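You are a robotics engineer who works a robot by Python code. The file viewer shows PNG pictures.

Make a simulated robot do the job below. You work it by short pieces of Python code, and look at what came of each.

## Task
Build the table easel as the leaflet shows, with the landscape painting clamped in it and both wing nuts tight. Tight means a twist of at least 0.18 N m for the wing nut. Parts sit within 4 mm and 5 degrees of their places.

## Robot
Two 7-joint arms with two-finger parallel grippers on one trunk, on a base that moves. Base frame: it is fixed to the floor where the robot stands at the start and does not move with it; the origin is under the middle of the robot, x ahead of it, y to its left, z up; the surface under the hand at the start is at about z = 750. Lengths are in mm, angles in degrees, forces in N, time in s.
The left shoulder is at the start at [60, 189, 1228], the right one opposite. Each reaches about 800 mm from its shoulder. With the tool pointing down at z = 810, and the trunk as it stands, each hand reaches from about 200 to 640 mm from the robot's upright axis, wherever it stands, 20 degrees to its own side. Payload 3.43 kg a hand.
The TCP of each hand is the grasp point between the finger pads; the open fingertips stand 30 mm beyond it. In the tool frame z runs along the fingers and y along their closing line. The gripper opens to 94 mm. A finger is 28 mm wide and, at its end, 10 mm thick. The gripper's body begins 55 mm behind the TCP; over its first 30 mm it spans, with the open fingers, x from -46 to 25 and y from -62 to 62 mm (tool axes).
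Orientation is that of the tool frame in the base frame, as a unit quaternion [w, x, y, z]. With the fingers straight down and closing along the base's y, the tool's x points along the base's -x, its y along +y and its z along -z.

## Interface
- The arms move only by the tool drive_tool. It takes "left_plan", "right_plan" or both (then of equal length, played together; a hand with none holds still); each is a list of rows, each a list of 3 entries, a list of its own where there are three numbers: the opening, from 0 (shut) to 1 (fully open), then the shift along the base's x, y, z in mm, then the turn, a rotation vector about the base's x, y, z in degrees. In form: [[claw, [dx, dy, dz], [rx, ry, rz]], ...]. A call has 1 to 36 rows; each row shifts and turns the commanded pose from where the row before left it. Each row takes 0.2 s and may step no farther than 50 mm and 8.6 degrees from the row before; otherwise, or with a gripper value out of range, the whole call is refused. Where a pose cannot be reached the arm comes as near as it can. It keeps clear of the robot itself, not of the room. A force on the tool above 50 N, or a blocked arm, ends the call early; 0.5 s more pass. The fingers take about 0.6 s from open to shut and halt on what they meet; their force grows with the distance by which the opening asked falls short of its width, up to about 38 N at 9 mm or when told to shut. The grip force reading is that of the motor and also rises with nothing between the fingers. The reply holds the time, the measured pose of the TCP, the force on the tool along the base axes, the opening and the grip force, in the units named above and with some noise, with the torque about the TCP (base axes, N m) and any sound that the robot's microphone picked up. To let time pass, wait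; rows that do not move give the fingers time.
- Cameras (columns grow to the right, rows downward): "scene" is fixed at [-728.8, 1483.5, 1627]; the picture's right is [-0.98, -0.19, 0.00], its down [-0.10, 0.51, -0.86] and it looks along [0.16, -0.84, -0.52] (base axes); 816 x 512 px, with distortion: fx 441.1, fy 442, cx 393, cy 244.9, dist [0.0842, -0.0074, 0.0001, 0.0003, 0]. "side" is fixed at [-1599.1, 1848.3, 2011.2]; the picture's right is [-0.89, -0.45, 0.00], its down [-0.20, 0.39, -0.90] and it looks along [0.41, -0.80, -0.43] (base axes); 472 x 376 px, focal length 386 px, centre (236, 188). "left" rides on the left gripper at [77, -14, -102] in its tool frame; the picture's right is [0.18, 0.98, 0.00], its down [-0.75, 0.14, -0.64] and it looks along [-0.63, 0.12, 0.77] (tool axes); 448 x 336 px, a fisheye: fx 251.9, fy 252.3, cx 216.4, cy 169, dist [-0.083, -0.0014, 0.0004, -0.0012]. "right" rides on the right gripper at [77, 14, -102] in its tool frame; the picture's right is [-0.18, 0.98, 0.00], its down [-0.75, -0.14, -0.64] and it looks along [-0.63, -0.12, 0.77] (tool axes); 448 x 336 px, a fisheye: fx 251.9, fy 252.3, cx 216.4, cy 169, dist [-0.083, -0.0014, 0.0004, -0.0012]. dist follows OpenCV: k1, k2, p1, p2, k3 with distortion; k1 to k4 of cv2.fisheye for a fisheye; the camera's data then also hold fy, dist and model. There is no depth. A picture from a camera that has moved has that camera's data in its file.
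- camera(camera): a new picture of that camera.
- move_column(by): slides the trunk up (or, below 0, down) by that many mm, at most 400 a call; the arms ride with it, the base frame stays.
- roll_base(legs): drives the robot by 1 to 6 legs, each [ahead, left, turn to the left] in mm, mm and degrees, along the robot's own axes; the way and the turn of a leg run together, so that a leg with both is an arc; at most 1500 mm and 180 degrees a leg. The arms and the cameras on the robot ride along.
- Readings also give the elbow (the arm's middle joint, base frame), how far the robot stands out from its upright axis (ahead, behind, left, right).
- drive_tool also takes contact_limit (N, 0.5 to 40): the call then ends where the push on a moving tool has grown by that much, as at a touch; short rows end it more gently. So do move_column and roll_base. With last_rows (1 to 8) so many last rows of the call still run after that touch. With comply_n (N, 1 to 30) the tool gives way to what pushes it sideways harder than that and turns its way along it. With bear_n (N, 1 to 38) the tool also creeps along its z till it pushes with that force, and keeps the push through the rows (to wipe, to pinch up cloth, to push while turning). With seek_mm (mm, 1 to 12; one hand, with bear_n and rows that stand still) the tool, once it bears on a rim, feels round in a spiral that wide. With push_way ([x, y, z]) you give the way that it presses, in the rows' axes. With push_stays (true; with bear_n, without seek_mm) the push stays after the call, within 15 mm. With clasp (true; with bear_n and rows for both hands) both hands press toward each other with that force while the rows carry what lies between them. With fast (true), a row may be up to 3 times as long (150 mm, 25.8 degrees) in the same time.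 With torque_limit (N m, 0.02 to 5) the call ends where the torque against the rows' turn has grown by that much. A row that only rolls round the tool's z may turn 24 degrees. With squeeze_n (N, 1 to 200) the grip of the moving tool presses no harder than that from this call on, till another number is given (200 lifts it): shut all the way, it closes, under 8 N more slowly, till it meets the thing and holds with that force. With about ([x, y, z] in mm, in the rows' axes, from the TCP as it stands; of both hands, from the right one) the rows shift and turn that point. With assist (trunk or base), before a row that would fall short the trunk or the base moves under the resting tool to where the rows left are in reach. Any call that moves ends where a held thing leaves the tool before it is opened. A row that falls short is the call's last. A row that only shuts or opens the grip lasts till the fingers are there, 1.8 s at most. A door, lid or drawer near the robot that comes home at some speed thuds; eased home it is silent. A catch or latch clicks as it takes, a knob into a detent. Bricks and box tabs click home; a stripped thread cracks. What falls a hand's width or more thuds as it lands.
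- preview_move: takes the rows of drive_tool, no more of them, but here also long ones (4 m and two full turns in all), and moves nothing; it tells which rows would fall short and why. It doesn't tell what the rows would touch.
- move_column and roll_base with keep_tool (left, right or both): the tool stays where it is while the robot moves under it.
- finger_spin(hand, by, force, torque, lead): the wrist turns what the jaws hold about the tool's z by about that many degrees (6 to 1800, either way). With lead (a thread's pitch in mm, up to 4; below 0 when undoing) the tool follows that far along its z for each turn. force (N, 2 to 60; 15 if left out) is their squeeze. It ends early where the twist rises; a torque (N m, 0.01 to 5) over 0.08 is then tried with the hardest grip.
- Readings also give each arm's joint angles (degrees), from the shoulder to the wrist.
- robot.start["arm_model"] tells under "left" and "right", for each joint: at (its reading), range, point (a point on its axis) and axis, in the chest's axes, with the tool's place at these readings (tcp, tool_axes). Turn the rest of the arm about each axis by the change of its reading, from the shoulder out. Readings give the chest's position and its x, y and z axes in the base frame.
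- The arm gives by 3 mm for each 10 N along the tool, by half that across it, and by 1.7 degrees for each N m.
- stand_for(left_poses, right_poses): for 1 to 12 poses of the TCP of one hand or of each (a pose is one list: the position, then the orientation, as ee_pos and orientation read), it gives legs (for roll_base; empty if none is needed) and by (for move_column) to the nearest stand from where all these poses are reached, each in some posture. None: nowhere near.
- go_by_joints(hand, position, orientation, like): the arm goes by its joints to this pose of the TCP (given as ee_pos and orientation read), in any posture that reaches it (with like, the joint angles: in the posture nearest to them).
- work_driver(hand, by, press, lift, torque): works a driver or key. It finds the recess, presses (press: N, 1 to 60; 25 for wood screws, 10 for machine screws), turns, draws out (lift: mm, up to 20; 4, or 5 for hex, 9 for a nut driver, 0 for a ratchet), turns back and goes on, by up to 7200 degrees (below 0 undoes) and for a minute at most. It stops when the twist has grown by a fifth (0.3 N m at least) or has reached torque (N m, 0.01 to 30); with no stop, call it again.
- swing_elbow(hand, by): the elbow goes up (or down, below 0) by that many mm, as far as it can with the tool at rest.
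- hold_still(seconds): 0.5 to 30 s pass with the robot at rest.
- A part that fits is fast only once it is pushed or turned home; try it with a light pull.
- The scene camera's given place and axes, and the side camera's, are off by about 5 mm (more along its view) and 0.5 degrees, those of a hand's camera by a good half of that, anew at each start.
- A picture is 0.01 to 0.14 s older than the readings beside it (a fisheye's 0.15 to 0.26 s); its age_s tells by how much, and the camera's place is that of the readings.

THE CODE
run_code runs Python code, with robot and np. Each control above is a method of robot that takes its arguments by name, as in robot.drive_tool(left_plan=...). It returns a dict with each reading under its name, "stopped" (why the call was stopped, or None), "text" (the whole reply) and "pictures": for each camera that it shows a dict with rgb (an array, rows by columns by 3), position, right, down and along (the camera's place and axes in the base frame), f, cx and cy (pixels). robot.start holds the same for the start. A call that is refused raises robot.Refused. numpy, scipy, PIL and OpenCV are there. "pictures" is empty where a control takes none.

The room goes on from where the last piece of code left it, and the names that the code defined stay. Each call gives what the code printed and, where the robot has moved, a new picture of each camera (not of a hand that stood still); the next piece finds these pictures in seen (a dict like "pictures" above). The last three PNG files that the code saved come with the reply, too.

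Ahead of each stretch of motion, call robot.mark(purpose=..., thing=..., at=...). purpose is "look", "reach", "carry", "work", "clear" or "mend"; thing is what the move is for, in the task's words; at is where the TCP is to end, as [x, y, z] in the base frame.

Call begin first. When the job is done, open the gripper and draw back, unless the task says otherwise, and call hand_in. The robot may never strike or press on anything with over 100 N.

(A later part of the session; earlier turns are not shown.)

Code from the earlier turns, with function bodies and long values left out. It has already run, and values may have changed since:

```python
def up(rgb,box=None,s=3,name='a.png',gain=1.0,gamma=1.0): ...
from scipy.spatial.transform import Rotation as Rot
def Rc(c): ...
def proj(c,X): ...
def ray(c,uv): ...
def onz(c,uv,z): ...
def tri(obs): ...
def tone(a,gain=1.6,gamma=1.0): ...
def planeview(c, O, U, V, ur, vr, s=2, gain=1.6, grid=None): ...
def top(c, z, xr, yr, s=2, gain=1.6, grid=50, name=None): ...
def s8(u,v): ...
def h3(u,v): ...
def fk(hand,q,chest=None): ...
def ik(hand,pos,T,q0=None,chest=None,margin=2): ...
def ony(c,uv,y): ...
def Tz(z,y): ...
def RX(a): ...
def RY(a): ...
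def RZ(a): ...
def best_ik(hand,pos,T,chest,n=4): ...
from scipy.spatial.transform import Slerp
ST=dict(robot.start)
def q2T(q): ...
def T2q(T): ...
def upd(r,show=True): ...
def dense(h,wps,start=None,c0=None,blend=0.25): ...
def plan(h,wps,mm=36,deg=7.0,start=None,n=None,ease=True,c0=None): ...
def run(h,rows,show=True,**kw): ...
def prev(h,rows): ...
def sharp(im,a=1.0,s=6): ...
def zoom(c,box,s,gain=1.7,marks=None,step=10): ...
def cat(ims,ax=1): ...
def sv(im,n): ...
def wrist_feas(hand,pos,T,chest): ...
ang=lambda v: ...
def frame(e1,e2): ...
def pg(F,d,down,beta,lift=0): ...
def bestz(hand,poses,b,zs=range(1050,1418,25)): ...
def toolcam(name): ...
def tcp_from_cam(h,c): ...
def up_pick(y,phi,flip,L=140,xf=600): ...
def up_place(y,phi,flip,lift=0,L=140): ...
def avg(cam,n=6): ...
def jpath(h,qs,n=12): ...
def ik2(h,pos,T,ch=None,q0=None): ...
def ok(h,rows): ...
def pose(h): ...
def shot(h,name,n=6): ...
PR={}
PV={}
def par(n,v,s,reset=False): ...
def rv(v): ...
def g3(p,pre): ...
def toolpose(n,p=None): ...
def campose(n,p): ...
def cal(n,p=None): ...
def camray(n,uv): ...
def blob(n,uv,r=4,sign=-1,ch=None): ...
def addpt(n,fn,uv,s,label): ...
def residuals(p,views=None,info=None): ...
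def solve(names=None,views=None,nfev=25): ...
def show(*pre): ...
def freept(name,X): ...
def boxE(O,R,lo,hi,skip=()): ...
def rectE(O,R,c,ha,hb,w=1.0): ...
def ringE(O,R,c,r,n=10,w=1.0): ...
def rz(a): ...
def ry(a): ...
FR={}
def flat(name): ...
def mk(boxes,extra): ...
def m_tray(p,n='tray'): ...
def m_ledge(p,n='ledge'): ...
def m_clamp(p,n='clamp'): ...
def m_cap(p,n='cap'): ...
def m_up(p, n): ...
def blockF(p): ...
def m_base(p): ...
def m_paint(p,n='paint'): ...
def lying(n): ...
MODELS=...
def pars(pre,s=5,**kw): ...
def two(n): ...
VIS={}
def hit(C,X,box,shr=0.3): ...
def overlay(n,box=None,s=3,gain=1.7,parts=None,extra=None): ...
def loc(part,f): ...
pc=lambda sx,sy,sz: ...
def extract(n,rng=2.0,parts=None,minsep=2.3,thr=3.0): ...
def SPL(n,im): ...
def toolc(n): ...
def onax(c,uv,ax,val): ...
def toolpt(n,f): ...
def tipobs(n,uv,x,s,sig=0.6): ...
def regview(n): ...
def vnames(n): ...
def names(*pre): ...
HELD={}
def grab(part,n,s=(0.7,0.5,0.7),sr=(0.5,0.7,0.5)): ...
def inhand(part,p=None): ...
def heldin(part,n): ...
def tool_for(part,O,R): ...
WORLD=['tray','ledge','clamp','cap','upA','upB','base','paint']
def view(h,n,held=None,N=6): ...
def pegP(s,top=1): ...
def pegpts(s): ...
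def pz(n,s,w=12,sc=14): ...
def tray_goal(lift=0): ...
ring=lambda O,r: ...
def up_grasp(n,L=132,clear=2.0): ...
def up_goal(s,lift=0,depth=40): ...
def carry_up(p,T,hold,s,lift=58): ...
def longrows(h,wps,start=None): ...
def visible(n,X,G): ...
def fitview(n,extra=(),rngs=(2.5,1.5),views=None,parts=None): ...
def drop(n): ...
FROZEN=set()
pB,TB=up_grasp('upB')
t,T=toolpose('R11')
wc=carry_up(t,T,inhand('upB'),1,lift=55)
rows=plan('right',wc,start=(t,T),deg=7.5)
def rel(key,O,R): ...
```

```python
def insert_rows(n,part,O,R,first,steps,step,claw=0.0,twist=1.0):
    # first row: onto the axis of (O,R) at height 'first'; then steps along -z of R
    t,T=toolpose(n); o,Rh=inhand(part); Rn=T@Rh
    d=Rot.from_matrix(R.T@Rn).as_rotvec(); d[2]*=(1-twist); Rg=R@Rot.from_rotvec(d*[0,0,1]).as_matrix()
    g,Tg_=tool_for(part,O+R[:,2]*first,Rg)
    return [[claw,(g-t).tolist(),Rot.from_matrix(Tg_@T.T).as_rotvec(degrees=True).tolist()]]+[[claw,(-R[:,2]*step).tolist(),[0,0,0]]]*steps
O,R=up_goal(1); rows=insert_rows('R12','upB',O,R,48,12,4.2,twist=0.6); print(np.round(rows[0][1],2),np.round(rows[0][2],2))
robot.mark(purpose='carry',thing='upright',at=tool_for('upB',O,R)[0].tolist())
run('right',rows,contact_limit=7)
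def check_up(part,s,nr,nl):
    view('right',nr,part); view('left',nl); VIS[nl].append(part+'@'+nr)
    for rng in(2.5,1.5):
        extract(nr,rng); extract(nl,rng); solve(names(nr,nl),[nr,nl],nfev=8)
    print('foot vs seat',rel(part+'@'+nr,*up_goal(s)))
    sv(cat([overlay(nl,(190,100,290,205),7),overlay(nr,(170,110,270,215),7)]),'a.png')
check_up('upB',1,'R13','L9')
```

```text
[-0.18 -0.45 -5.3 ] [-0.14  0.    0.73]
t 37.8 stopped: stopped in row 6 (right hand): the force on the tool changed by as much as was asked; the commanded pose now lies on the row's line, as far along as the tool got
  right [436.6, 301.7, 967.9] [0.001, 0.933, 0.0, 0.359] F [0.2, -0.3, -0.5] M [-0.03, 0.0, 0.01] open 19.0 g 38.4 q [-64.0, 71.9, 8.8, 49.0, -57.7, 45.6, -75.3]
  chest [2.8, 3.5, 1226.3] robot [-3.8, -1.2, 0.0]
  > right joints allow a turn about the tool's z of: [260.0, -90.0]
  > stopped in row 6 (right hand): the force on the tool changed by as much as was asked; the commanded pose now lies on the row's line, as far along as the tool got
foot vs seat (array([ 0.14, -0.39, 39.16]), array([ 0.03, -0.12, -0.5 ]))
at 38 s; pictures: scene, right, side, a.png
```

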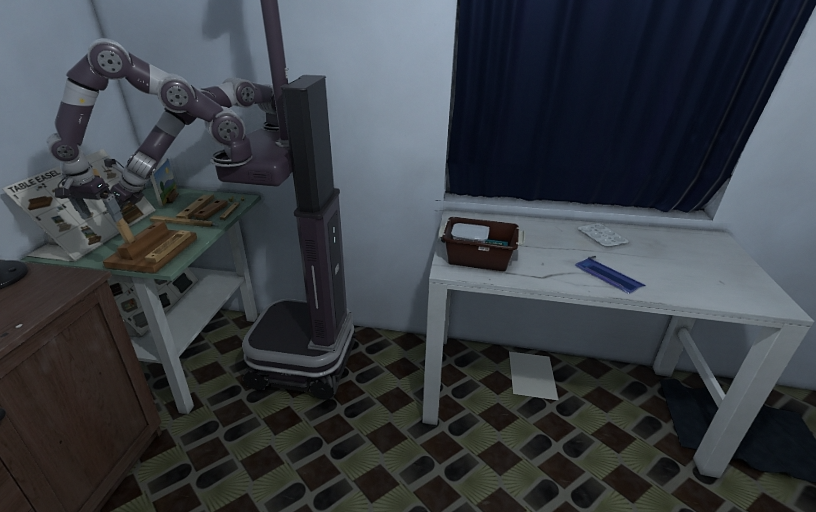

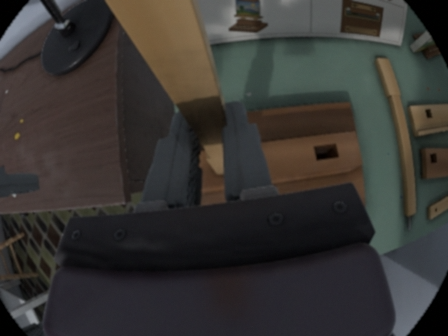

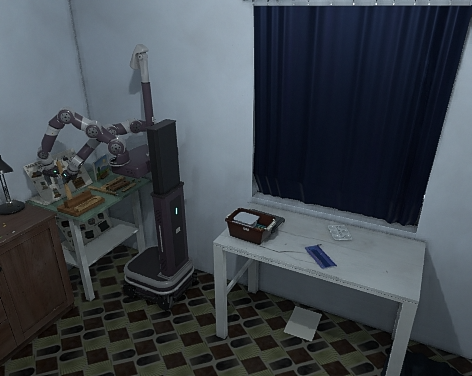

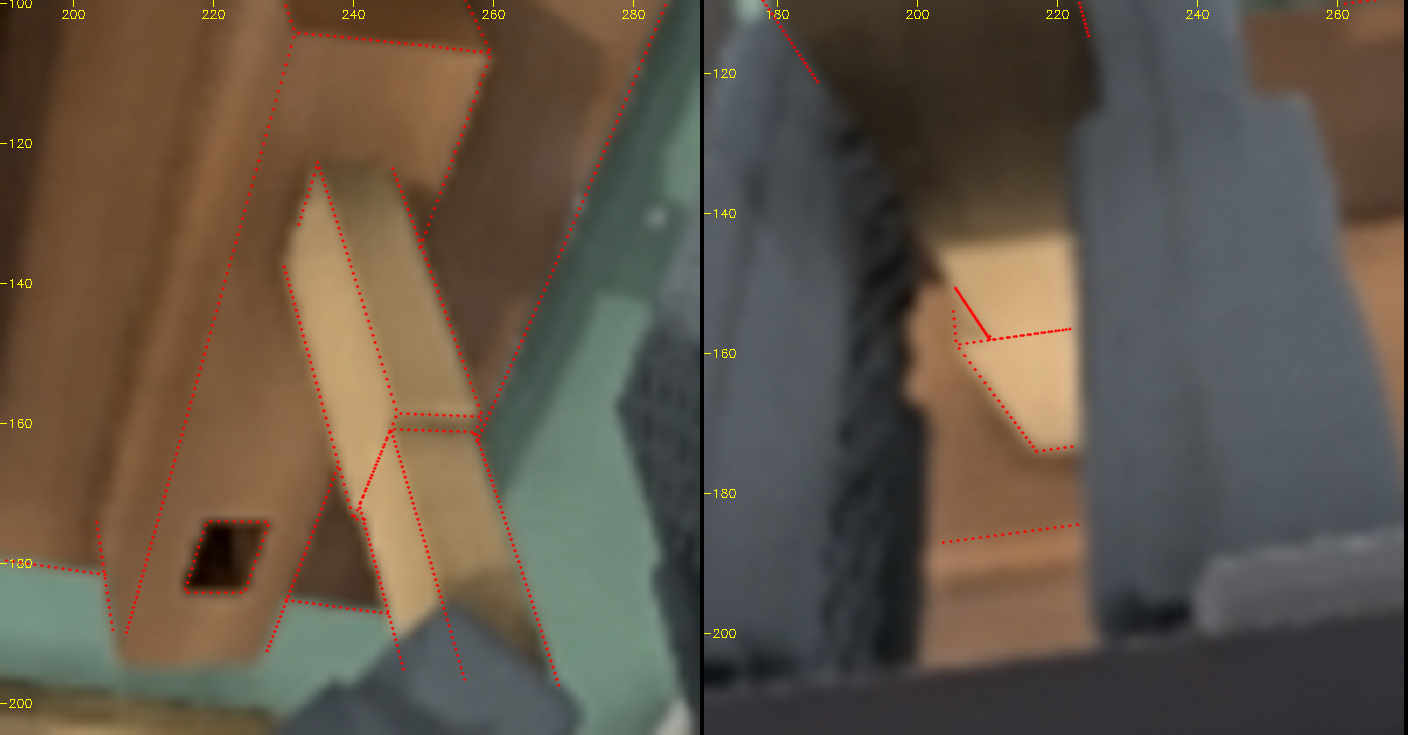

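```python
u_=blockF(PV)[1][:,2]
rows=[[0.0,[0.1,-0.3,0],[0,0,0]]]+[[0.0,[0,0,0],[0,0,0]]]*8
robot.mark(purpose='work',thing='upright',at=tool_for('upB',*up_goal(1))[0].tolist())
run('right',rows,bear_n=22,push_way=(-u_).tolist())
check_up('upB',1,'R14','L10')
```

```text
t 39.9 stopped: None
  right [429.0, 302.8, 929.5] [0.002, 0.93, -0.001, 0.369] F [1.7, -3.5, 20.6] M [-0.28, -0.32, -0.06] open 19.1 g 38.1 q [-65.1, 78.6, 8.7, 44.1, -60.2, 45.9, -71.9]
  chest [-0.1, 0.6, 1226.3] robot [-3.8, -1.3, 0.0]
  > right joints allow a turn about the tool's z of: [200.0, -100.0]
foot vs seat (array([-1.06,  0.16, -0.35]), array([ 0.05,  0.91, -0.61]))
at 40 s; pictures: scene, right, side, a.png
```

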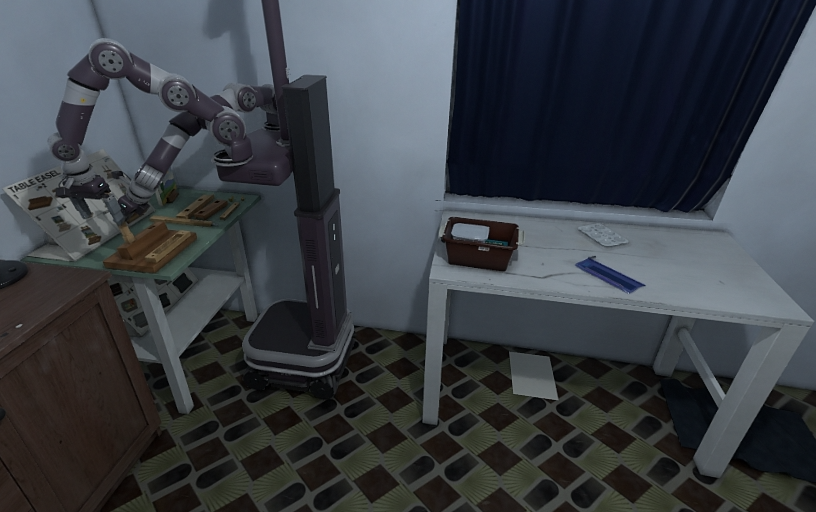

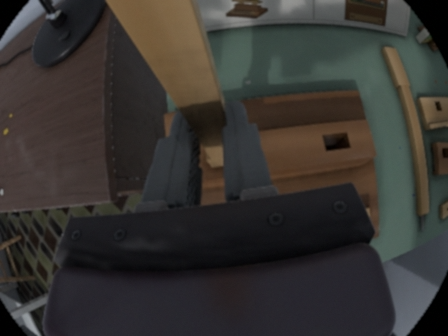

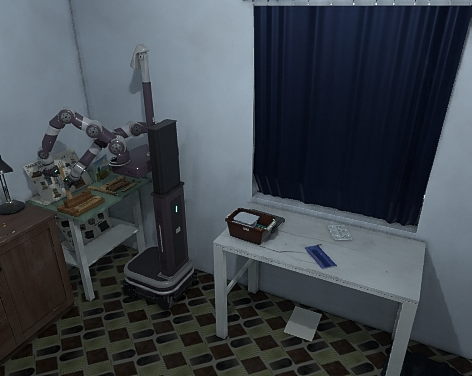

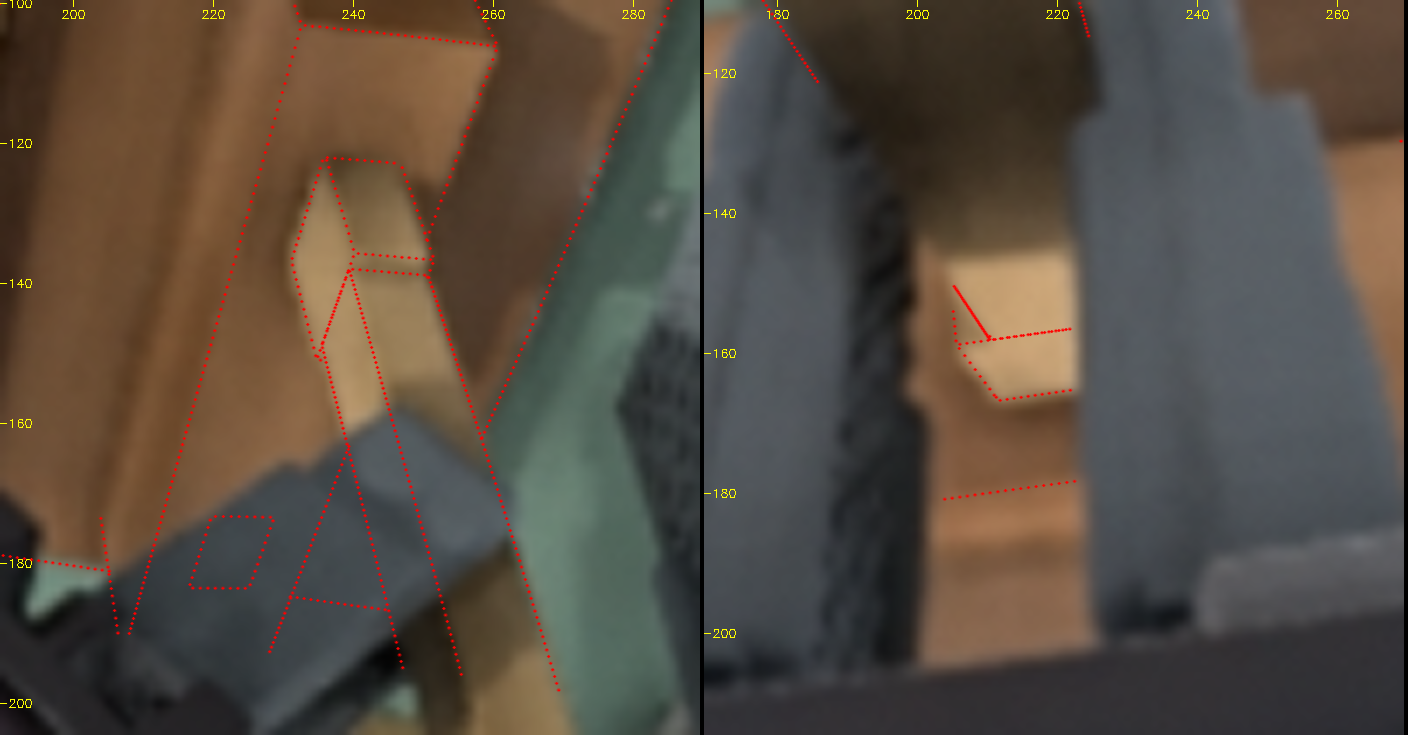

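```python
def standing(n,s):
    pars(n,s=0.4,rx=0,ry=0,tx=0,ty=0); par(n+'.d',40.3,0.7,True); PR[n+'.tx']=PR[n+'.ty']=(0,0.15)
    def fr(p):
        O,R=blockF(p); return O+R@np.array([p[n+'.tx'],s*p['base.s']/2+p[n+'.ty'],-p[n+'.d']]),R@rv(np.array([p[n+'.rx'],p[n+'.ry'],0]))@rz(180)
    FR[n]=fr; MODELS[n]=lambda p:m_up(p,n); WORLD.append(n)
standing('UL',1)
for n in('R13','R14','L9','L10'): drop(n)
def release_up():
    t,T=pose('right'); z=T[:,2]
    rows=[[0.0,(u_*4.5).tolist(),[0,0,0]],[0.4,(u_*1.5).tolist(),[0,0,0]],[0.4,(-z*6).tolist(),[0,0,0]],[0.4,(-z*18).tolist(),[0,0,0]],[0.4,(-z*22).tolist(),[0,0,0]]]
    robot.mark(purpose='clear',thing='upright',at=(t-z*46).tolist())
    run('right',rows)
release_up()
pA,TA=up_grasp('upA',clear=2.3); t,T=pose('right'); pre=pA+[-12,0,42]
Ts=T@rz(180); sl=Slerp([0,1],Rot.from_matrix([Ts,TA]))
wps=[]
for f,fx,fy,fz in((0.15,-0.1,0.12,0.0),(0.35,0,0.36,0.08),(0.55,0.3,0.62,0.24),(0.75,0.6,0.85,0.48),(0.92,0.85,0.98,0.78)):
    wps.append((t+(pre-t)*[fx,fy,fz],sl(f).as_matrix()@rz(-180*(1-f)),0.4))
wps.append((pre,TA,0.42))
for w in wps: print(w[0].round(),(w[0]+w[1]@[90,14,-105]).round())
rows=plan('right',wps,deg=7.8)
if ok('right',rows):
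    robot.mark(purpose='reach',thing='upright',at=pA.tolist())
    run('right',rows)
    view('right','R15'); fitview('R15'); sv(overlay('R15',(0,0,448,230)),'a.png')
    view('left','L11'); fitview('L11',('UL',)); show('UL'); sv(overlay('L11',(130,45,320,220),5),'b.png')
```

```text
t 41.3 stopped: None
  right [397.6, 300.8, 959.1] [-0.003, 0.933, 0.003, 0.361] F [-0.7, 0.5, 0.1] M [-0.04, 0.01, -0.01] open 37.8 g 0.0 q [-67.7, 67.5, 13.7, 53.8, -61.5, 44.8, -67.0]
  chest [1.0, 3.0, 1227.5] robot [-3.8, -1.2, 0.0]
  > right joints allow a turn about the tool's z of: [250.0, -100.0]
[395. 265. 958.] [ 381.  211. 1086.]
[399. 196. 948.] [ 352.  109. 1046.]
[409. 122. 926.] [320.  35. 989.]
[419.  56. 895.] [296.   2. 930.]
[427.  19. 855.] [291.  10. 881.]
[432.  13. 825.] [297.  27. 853.]
preview 25 rows: every row is in reach
t 47.0 stopped: None
  right [430.8, 15.5, 825.8] [0.323, 0.001, 0.946, 0.002] F [0.4, -0.6, 0.1] M [0.02, -0.01, 0.03] open 39.0 g 0.1 q [-39.8, 34.9, 87.7, 40.5, -119.8, 26.6, 156.1]
  chest [1.8, 2.5, 1221.2] robot [-3.8, -1.2, 0.0]
  > right joints allow a turn about the tool's z of: [20.0, -350.0]
UL rx=0.04(0.3) ry=0.27(0.2) tx=0.01(0.1) ty=-0.01(0.1) d=40.12(0.5)
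at 47 s; pictures: scene, right, side, a.png, b.png
```

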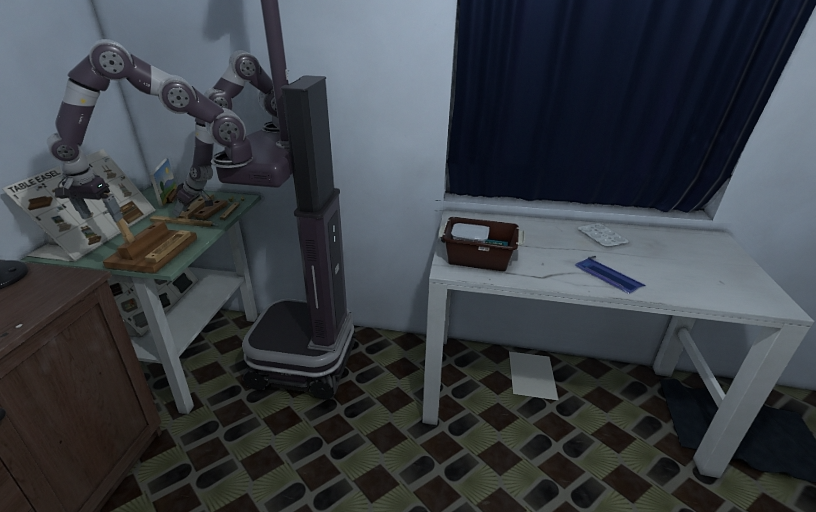

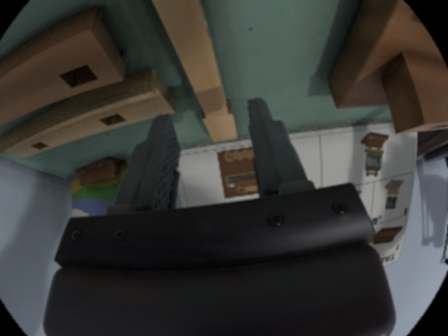

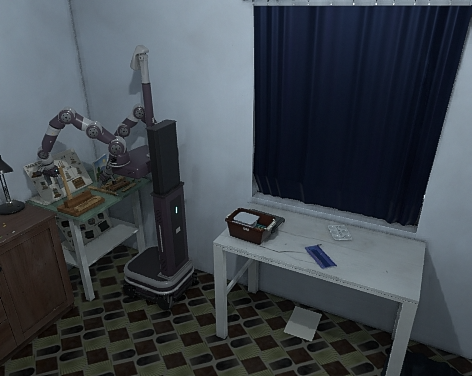

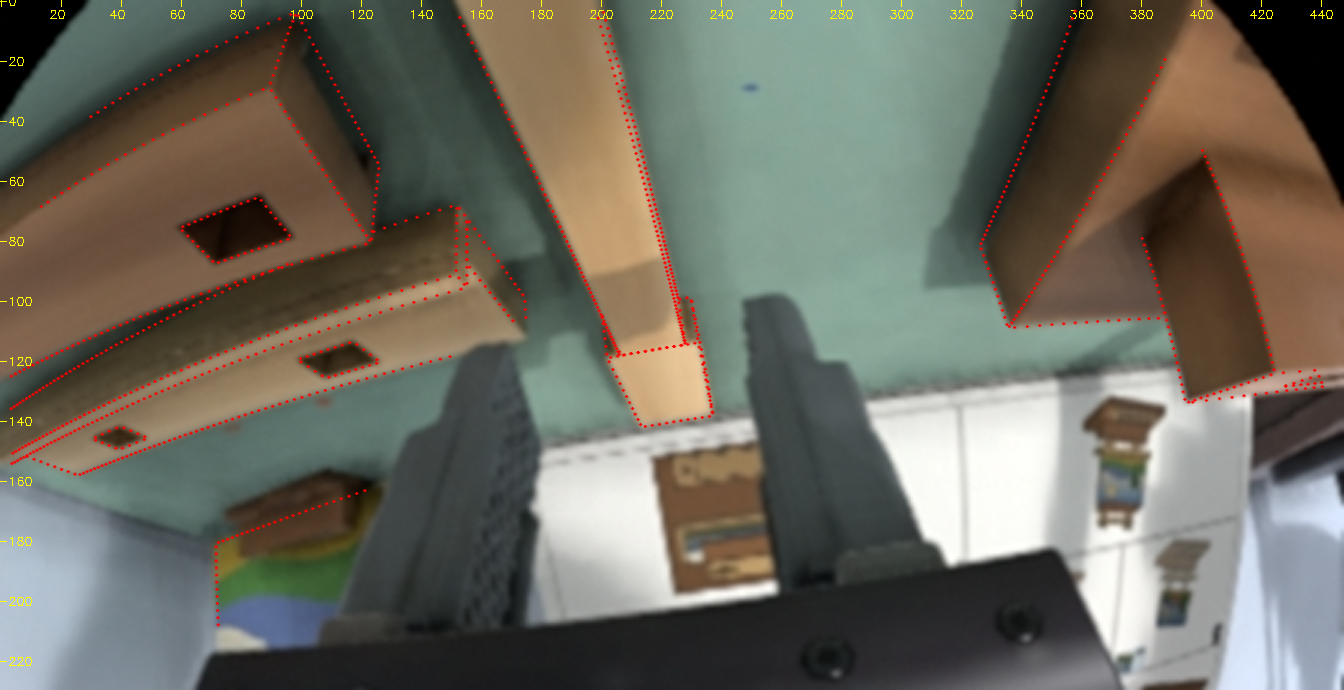

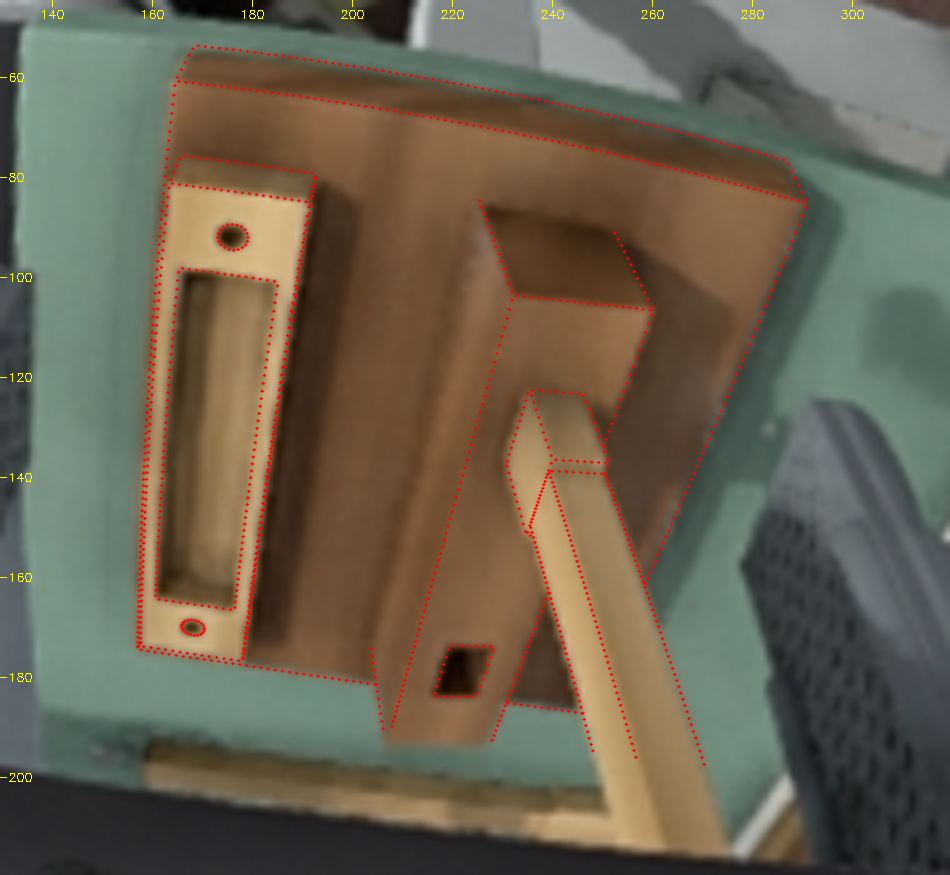

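```python
solve(names('R15','upA','ledge','clamp'),['R15','R9','R10','L0','R0','R1','R2','S0','R12'],nfev=5); show('upA','ledge','clamp','R15')
pA,TA=up_grasp('upA',L=142,clear=2.0); print(pA)
O,R=FR['upA'](PV); hold=(TA.T@(O-pA),TA.T@R)
def carry_up2(p,T,hold,s,lift=52):
    o,Rh=hold; O,R=up_goal(s,lift); Te=R@Rh.T; pe=O-Te@o
    w=[(p+[0,0,45],T)]; sl=Slerp([0,1],Rot.from_matrix([T,Te@rz(180)]))
    for f,fy,z in((0.15,0.03,0.52),(0.35,0.14,0.76),(0.55,0.36,0.96),(0.75,0.64,1.07),(0.92,0.90,1.08)):
        w.append((p+(pe-p)*[f,fy,z],sl(f).as_matrix()@rz(-180*f)))
    return w+[(pe,Te)]
wc=carry_up2(pA,TA,hold,-1)
for p,T in wc: print(p.round(),'foot',(p+T@hold[0]).round(),'stud',(p+T@(hold[0]+hold[1]@[0,0,300.])).round())
good=ok('right',longrows('right',[(pA,TA)]+wc))
rows=plan('right',[(pA+[-1,0,16],TA,0.35),(pA,TA,0.35)],start=toolpose('R15'),mm=20)
if good and ok('right',rows):
    robot.mark(purpose='reach',thing='upright',at=pA.tolist())
    run('right',rows)
    view('right','R16'); fitview('R16'); t,T=toolpose('R16'); print('err',(t-pA).round(2),Rot.from_matrix(T@TA.T).as_rotvec(degrees=True).round(2))
    sv(overlay('R16',(0,0,448,230)),'a.png')
```

```text
upA x=585.50(0.2) y=13.31(0.1) yaw=-0.00(0.1)
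ledge x=484.64(0.1) y=-130.91(0.1) yaw=1.99(0.1) L=220.03(0.2) H=13.91(0.1) f=35.97(0.1) b=16.13(0.1) lw=6.60(0.1) lh=20.72(0.1) hx=16.29(0.2) hy=20.49(0.2)
clamp x=396.97(0.1) y=-110.76(0.1) yaw=-5.77(0.1) L=160.22(0.2) H=22.01(0.1) f=34.17(0.2) b=17.14(0.1) hx=16.09(0.2) hy=20.23(0.2)
R15 tx=0.44(0.1) rx=0.15(0.0) ty=-2.46(0.1) ry=-0.17(0.1) tz=-0.32(0.1) rz=-0.21(0.1)
[434.0599      13.32711182 783.16970953]
[434.  13. 828.] foot [585.  13. 802.] stud [285.  13. 802.]
[435.  19. 891.] foot [578.  65. 859.] stud [298. -42. 872.]
[436.  38. 940.] foot [545. 130. 882.] stud [344. -80. 957.]
[437.  77. 982.] foot [499. 179. 885.] stud [ 406.  -54. 1049.]
[ 438.  127. 1005.] foot [458. 200. 871.] stud [ 462.   33. 1120.]
[ 439.  174. 1007.] foot [440. 199. 855.] stud [ 487.  140. 1146.]
[439. 191. 990.] foot [439. 191. 836.] stud [ 490.  191. 1132.]
preview 8 rows: every row is in reach
preview 4 rows: every row is in reach
t 48.6 stopped: None
  right [434.4, 13.5, 782.3] [0.325, -0.005, 0.946, 0.001] F [1.0, -0.1, -0.1] M [0.03, -0.03, -0.02] open 32.8 g 0.0 q [-39.1, 47.6, 85.3, 31.1, -122.6, 27.2, 157.9]
  chest [1.8, 2.6, 1221.2] robot [-3.8, -1.2, 0.0]
  > right joints allow a turn about the tool's z of: [20.0, -350.0]
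err [ 0.41  0.14 -1.26] [-0.17 -0.06  0.41]
at 49 s; pictures: scene, right, side, a.png
```

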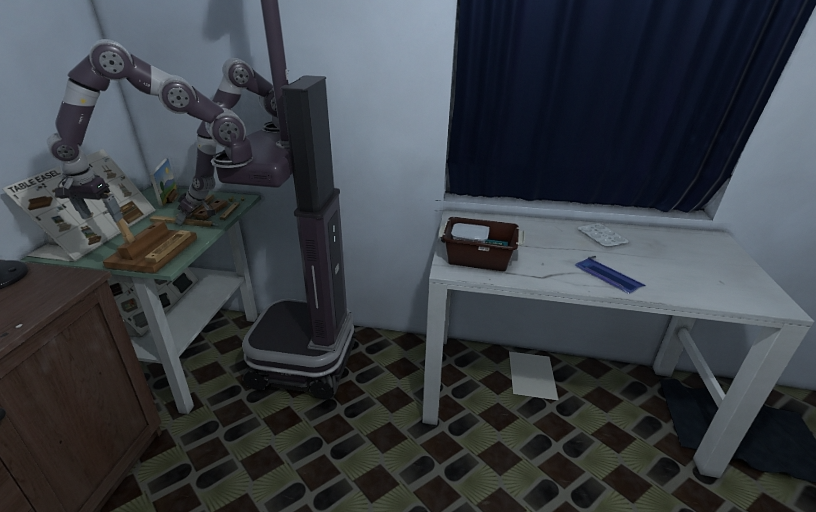

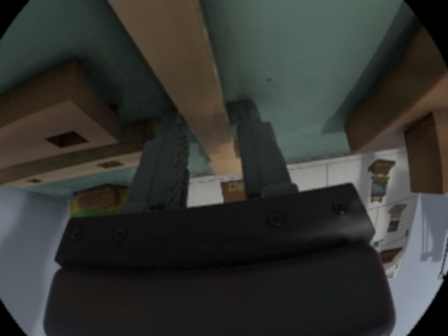

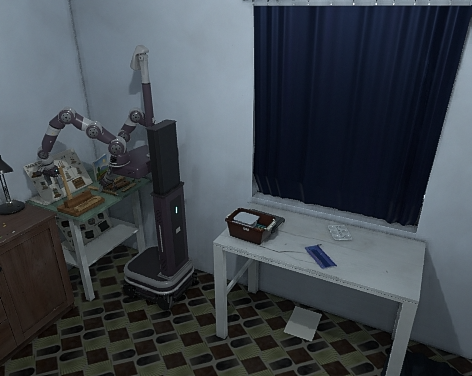

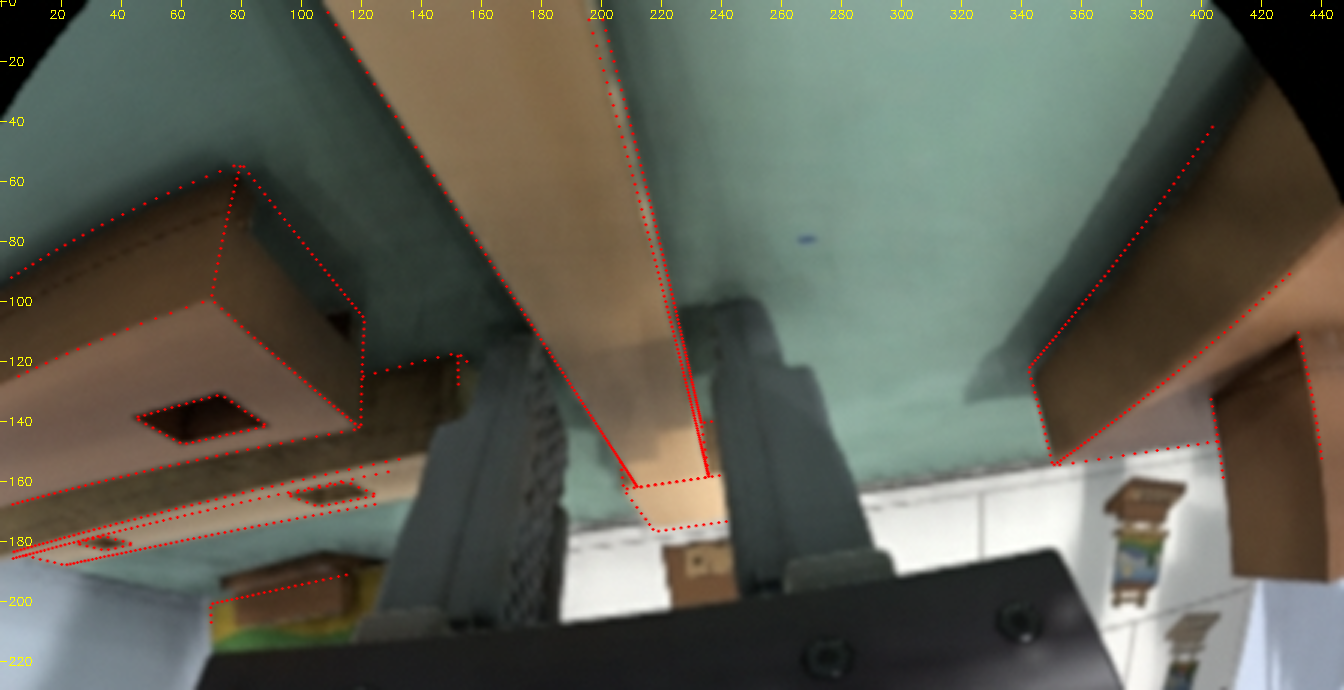

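```python
robot.mark(purpose='reach',thing='upright',at=pA.tolist())
run('right',[[0.0,[0,-0.1,0.4],[0,0,-0.3]]])
view('right','R17'); fitview('R17',parts=['base','ledge','clamp'])
grab('upA','R17',s=(0.5,0.7,0.5),sr=(0.25,0.3,0.25)); WORLD.remove('upA'); VIS['R17']=WORLD+[heldin('upA','R17')]
o,Rh=HELD['upA']; a=Rot.from_matrix(Rh).as_euler('yxz',degrees=True); print(a)
fitview('R17',('upAH',)); show('upAH'); print(inhand('upA'))
t,T=toolpose('R17'); drop('R17')
if 17<ST['right_opening']<21:
    wc=carry_up2(t,T,inhand('upA'),-1,lift=52)
    rows=plan('right',wc,start=(t,T),deg=7.5)
    if len(rows)<=36 and ok('right',rows):
        robot.mark(purpose='carry',thing='upright',at=wc[-1][0].tolist())
        run('right',rows)
        view('right','R18','upA'); view('left','L12'); VIS['L12'].append('upA@R18')
        for rng in(2.5,1.5,1.5):
            extract('R18',rng); extract('L12',rng); solve(names('R18','L12','upAH','UL'),['R18','L12','L11'],nfev=8)
        show('R18','L12','upAH','UL'); print('foot vs seat',rel('upA@R18',*up_goal(-1)))
        sv(overlay('R18',(0,0,448,230)),'a.png'); sv(cat([overlay('L12',(200,160,250,210),14),overlay('R18',(190,145,240,195),14)]),'b.png')
```

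```text
t 49.3 stopped: None
  right [434.9, 13.6, 784.3] [0.326, 0.001, 0.946, -0.001] F [0.8, -0.1, -0.2] M [0.01, 0.0, -0.02] open 19.1 g 38.3 q [-39.2, 47.4, 85.0, 31.6, -121.6, 27.3, 157.6]
  chest [1.9, 2.6, 1221.2] robot [-3.8, -1.2, 0.0]
  > right joints allow a turn about the tool's z of: [20.0, -350.0]
in hand [-102.97    0.92  113.55]
[ 1.27964578e+02 -2.10651786e-01 -5.37968259e-02]
upAH tx=-0.95(0.4) rx=0.55(0.2) ty=-0.01(0.1) ry=0.84(0.1) tz=-1.50(0.4) rz=0.36(0.2)
(array([-102.60071891,   -0.61125824,  113.55897774]), array([[-0.62668841, -0.00539837,  0.77925124],
       [ 0.00127169,  0.99996759,  0.00795012],
       [-0.7792689 ,  0.00597321, -0.62666123]]))
preview 27 rows: every row is in reach
t 55.2 stopped: None
  right [442.2, 192.2, 990.9] [0.007, 0.936, -0.007, 0.351] F [-0.2, -0.3, -0.4] M [0.03, 0.0, 0.01] open 19.1 g 38.1 q [-57.3, 51.7, 12.5, 84.0, -79.6, 34.9, -52.1]
  chest [1.8, 3.8, 1222.6] robot [-3.8, -1.2, 0.0]
  > right joints allow a turn about the tool's z of: [260.0, -120.0]
R18 tx=0.08(0.3) rx=-0.08(0.1) ty=-0.84(0.3) ry=0.03(0.1) tz=-0.60(0.2) rz=-0.04(0.0)
L12 tx=0.23(0.3) rx=0.27(0.1) ty=0.73(0.3) ry=-0.01(0.1) tz=-0.02(0.4) rz=0.03(0.1)
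upAH tx=0.48(0.3) rx=0.21(0.2) ty=-0.75(0.1) ry=0.01(0.1) tz=-0.82(0.3) rz=0.11(0.1)
UL rx=0.19(0.1) ry=0.32(0.1) tx=0.03(0.1) ty=-0.01(0.1) d=40.74(0.3)
foot vs seat (array([ 0.53,  0.94, 53.54]), array([ 0.32, -1.14, -0.61]))
at 55 s; pictures: scene, right, side, a.png, b.png
```

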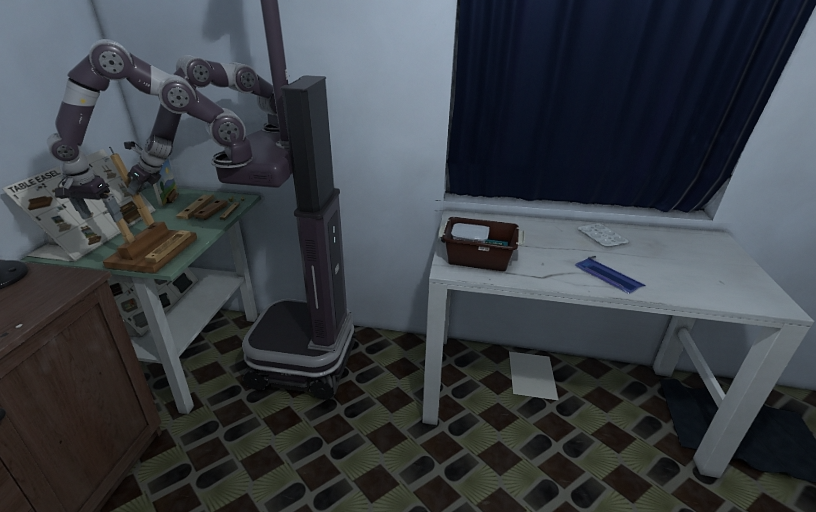

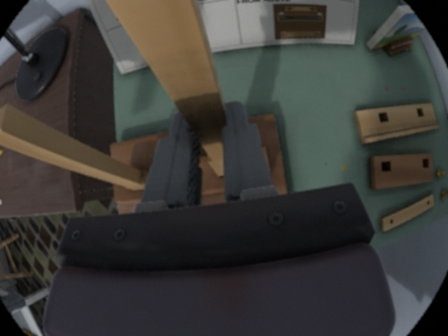

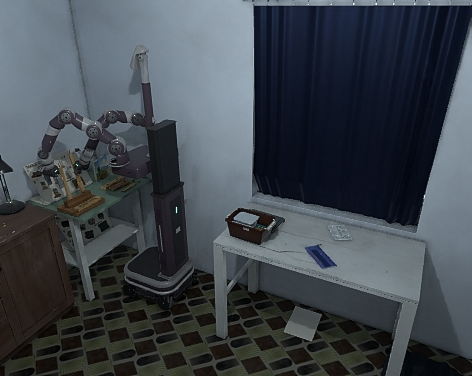

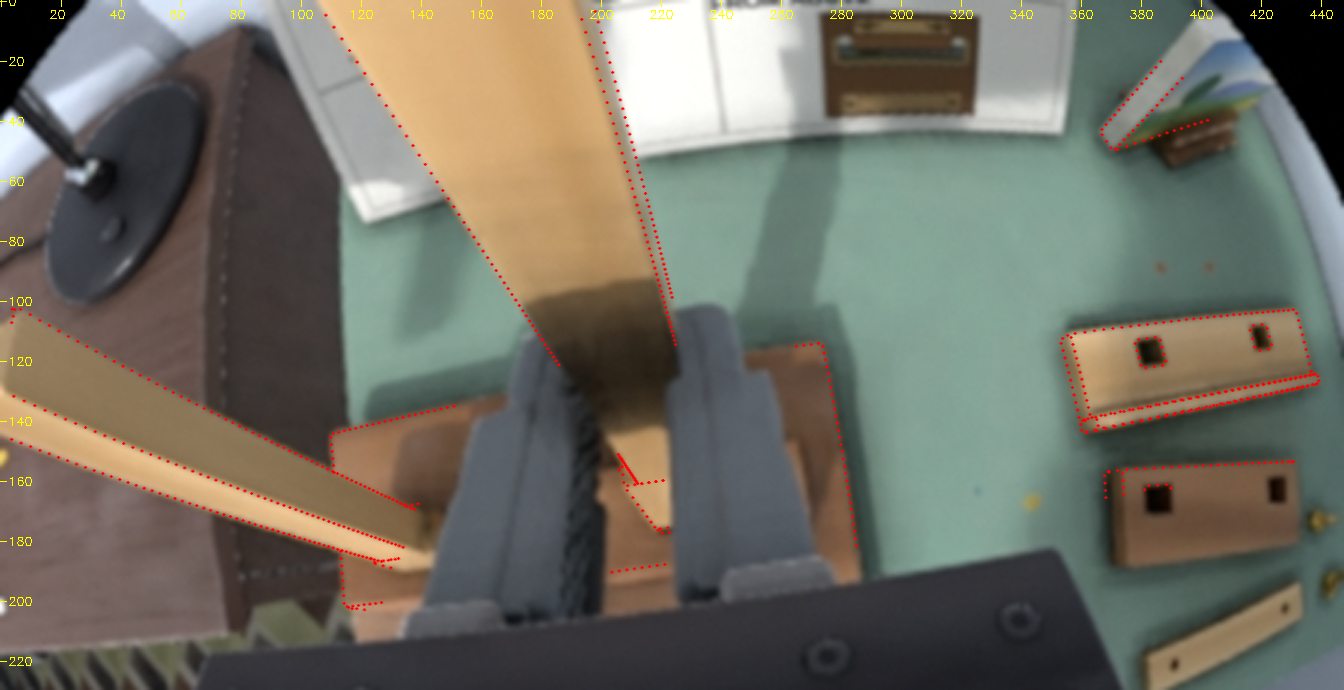

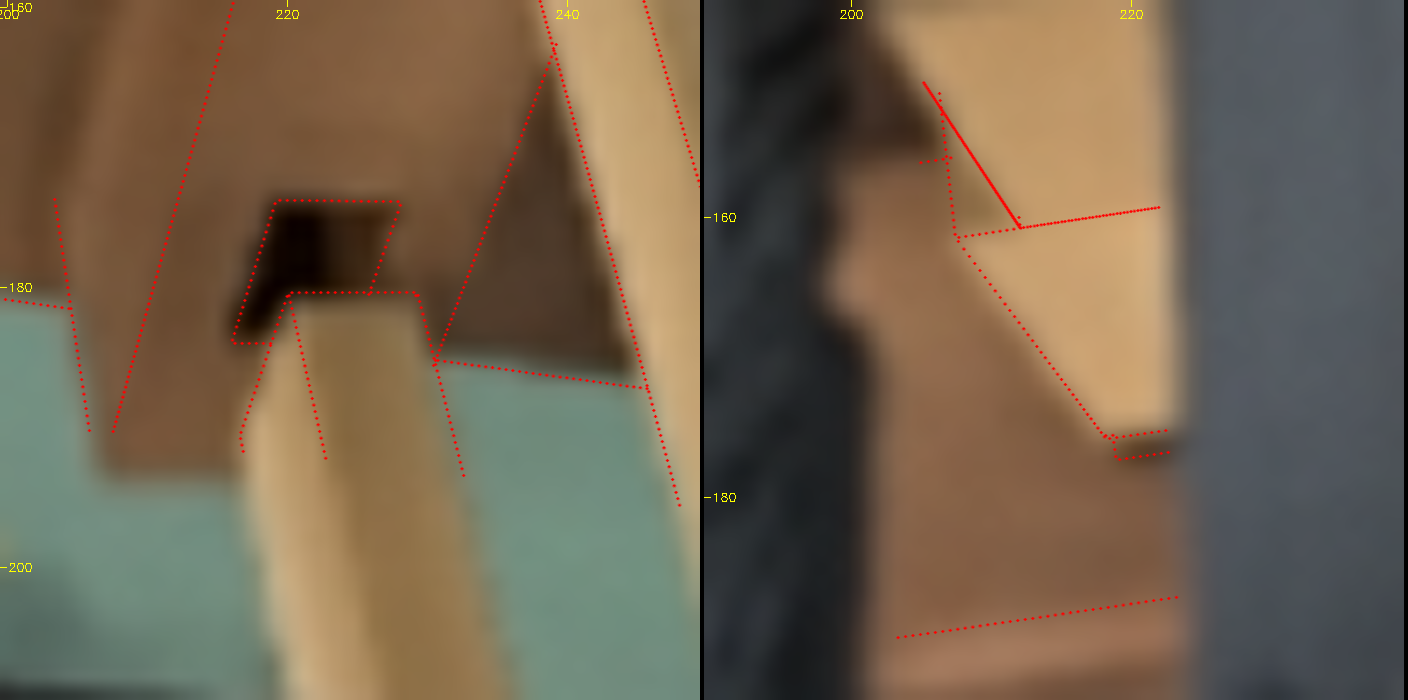

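```python
for k in('upB','upA'):
    o,Rh=inhand(k); print(k,o.round(2),Rot.from_matrix(Rh).as_euler('yxz',degrees=True).round(2),'y at pads',(o+Rh@[0,0,137.])[1].round(2),'axis dist',(o@Rh[:,0]).round(2))
info=[]; residuals(PV,['R12','R18','L8','L12'],info); print([i for i in info if '@' in i[1]])
sv(cat([overlay('R12',(195,145,230,182),19),overlay('R18',(195,145,230,182),19)]),'a.png')
```

```text
upB [-95.54  -0.19 107.39] [127.96  -0.66   0.46] y at pads -0.28 axis dist -25.91
upA [-102.48   -0.36  112.75] [ 1.2797e+02 -0.0000e+00  6.0000e-02] y at pads -0.26 axis dist -25.82
[('R12', 'upB@R12:1', -0.67), ('R12', 'upB@R12:7', 0.17), ('R12', 'upB@R12:10', -0.19), ('R12', 'upB@R12:21', 0.08), ('R12', 'upB@R12:22', 0.18), ('R12', 'upB@R12:23', -0.26), ('L8', 'upB@R12:0', 0.05), ('L8', 'upB@R12:5', 0.22), ('L8', 'upB@R12:6', -1.76), ('L8', 'upB@R12:7', -0.2), ('L8', 'upB@R12:8', 0.07), ('L8', 'upB@R12:10', -0.22), ('L8', 'upB@R12:11', -0.19), ('L8', 'upB@R12:12', -0.85), ('L8', 'upB@R12:17', -0.43), ('L8', 'upB@R12:20', 0.42), ('L8', 'upB@R12:22', -0.07), ('L8', 'upB@R12:23', 0.05), ('R18', 'upA@R18:1', 0.09), ('R18', 'upA@R18:7', 0.09), ('R18', 'upA@R18:10', -0.33), ('R18', 'upA@R18:17', -0.09), ('R18', 'upA@R18:21', -0.14), ('R18', 'upA@R18:22', 0.01), ('R18', 'upA@R18:23', 0.23), ('L12', 'upA@R18:0', -0.54), ('L12', 'upA@R18:5', -0.22), ('L12', 'upA@R18:8', 0.01), ('L12', 'upA@R18:10', -0.1)]
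at 55 s; pictures: a.png
```

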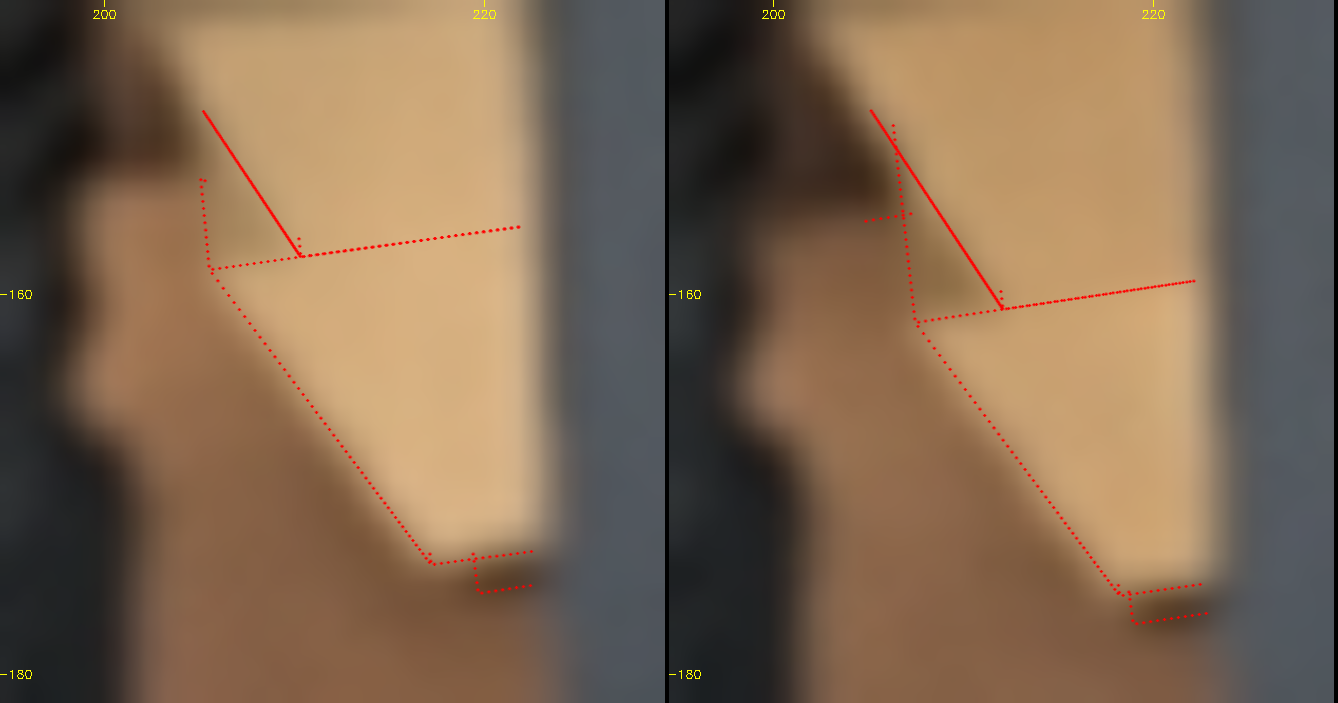

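```python
O,R=up_goal(-1); rows=insert_rows('R18','upA',O,R,47,4,3.5,twist=1.0); print(np.round(rows[0][1],2),np.round(rows[0][2],2))
robot.mark(purpose='carry',thing='upright',at=tool_for('upA',O,R)[0].tolist())
run('right',rows,contact_limit=6)
check_up('upA',-1,'R19','L13')
e,er=rel('upA@R19',O,R)
if np.hypot(e[0],e[1])<0.9:
    c=R@np.array([-e[0],-e[1],0])*0.8
    robot.mark(purpose='work',thing='upright',at=tool_for('upA',O,R)[0].tolist())
    run('right',[[0.0,c.tolist(),[0,0,0]]]+[[0.0,[0,0,0],[0,0,0]]]*9,bear_n=22,push_way=(-u_).tolist())
    check_up('upA',-1,'R20','L14')
```

```text
[-3.62 -0.12 -6.5 ] [ 0.41 -1.14  0.54]
t 57.0 stopped: None
  right [435.1, 192.6, 970.7] [0.002, 0.932, -0.001, 0.363] F [0.3, -0.6, -1.2] M [-0.02, -0.12, -0.01] open 19.1 g 38.2 q [-58.2, 52.9, 15.5, 83.0, -85.9, 35.3, -44.9]
  chest [1.9, 3.7, 1222.6] robot [-3.8, -1.2, 0.0]
  > right joints allow a turn about the tool's z of: [250.0, -130.0]
foot vs seat (array([2.000e-02, 1.400e-01, 3.334e+01]), array([0.11, 0.22, 0.18]))
t 59.2 stopped: None
  right [429.9, 193.0, 937.5] [0.002, 0.929, -0.002, 0.37] F [2.0, -3.0, 21.2] M [-0.18, -0.33, -0.06] open 19.1 g 38.2 q [-59.2, 57.3, 17.8, 79.2, -89.7, 36.4, -39.4]
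  chest [0.2, 1.2, 1221.3] robot [-3.8, -1.2, 0.0]
  > right joints allow a turn about the tool's z of: [250.0, -130.0]
foot vs seat (array([-1.47, -0.23, -1.01]), array([ 0.08,  1.13, -0.02]))
at 59 s; pictures: scene, right, side, a.png
```

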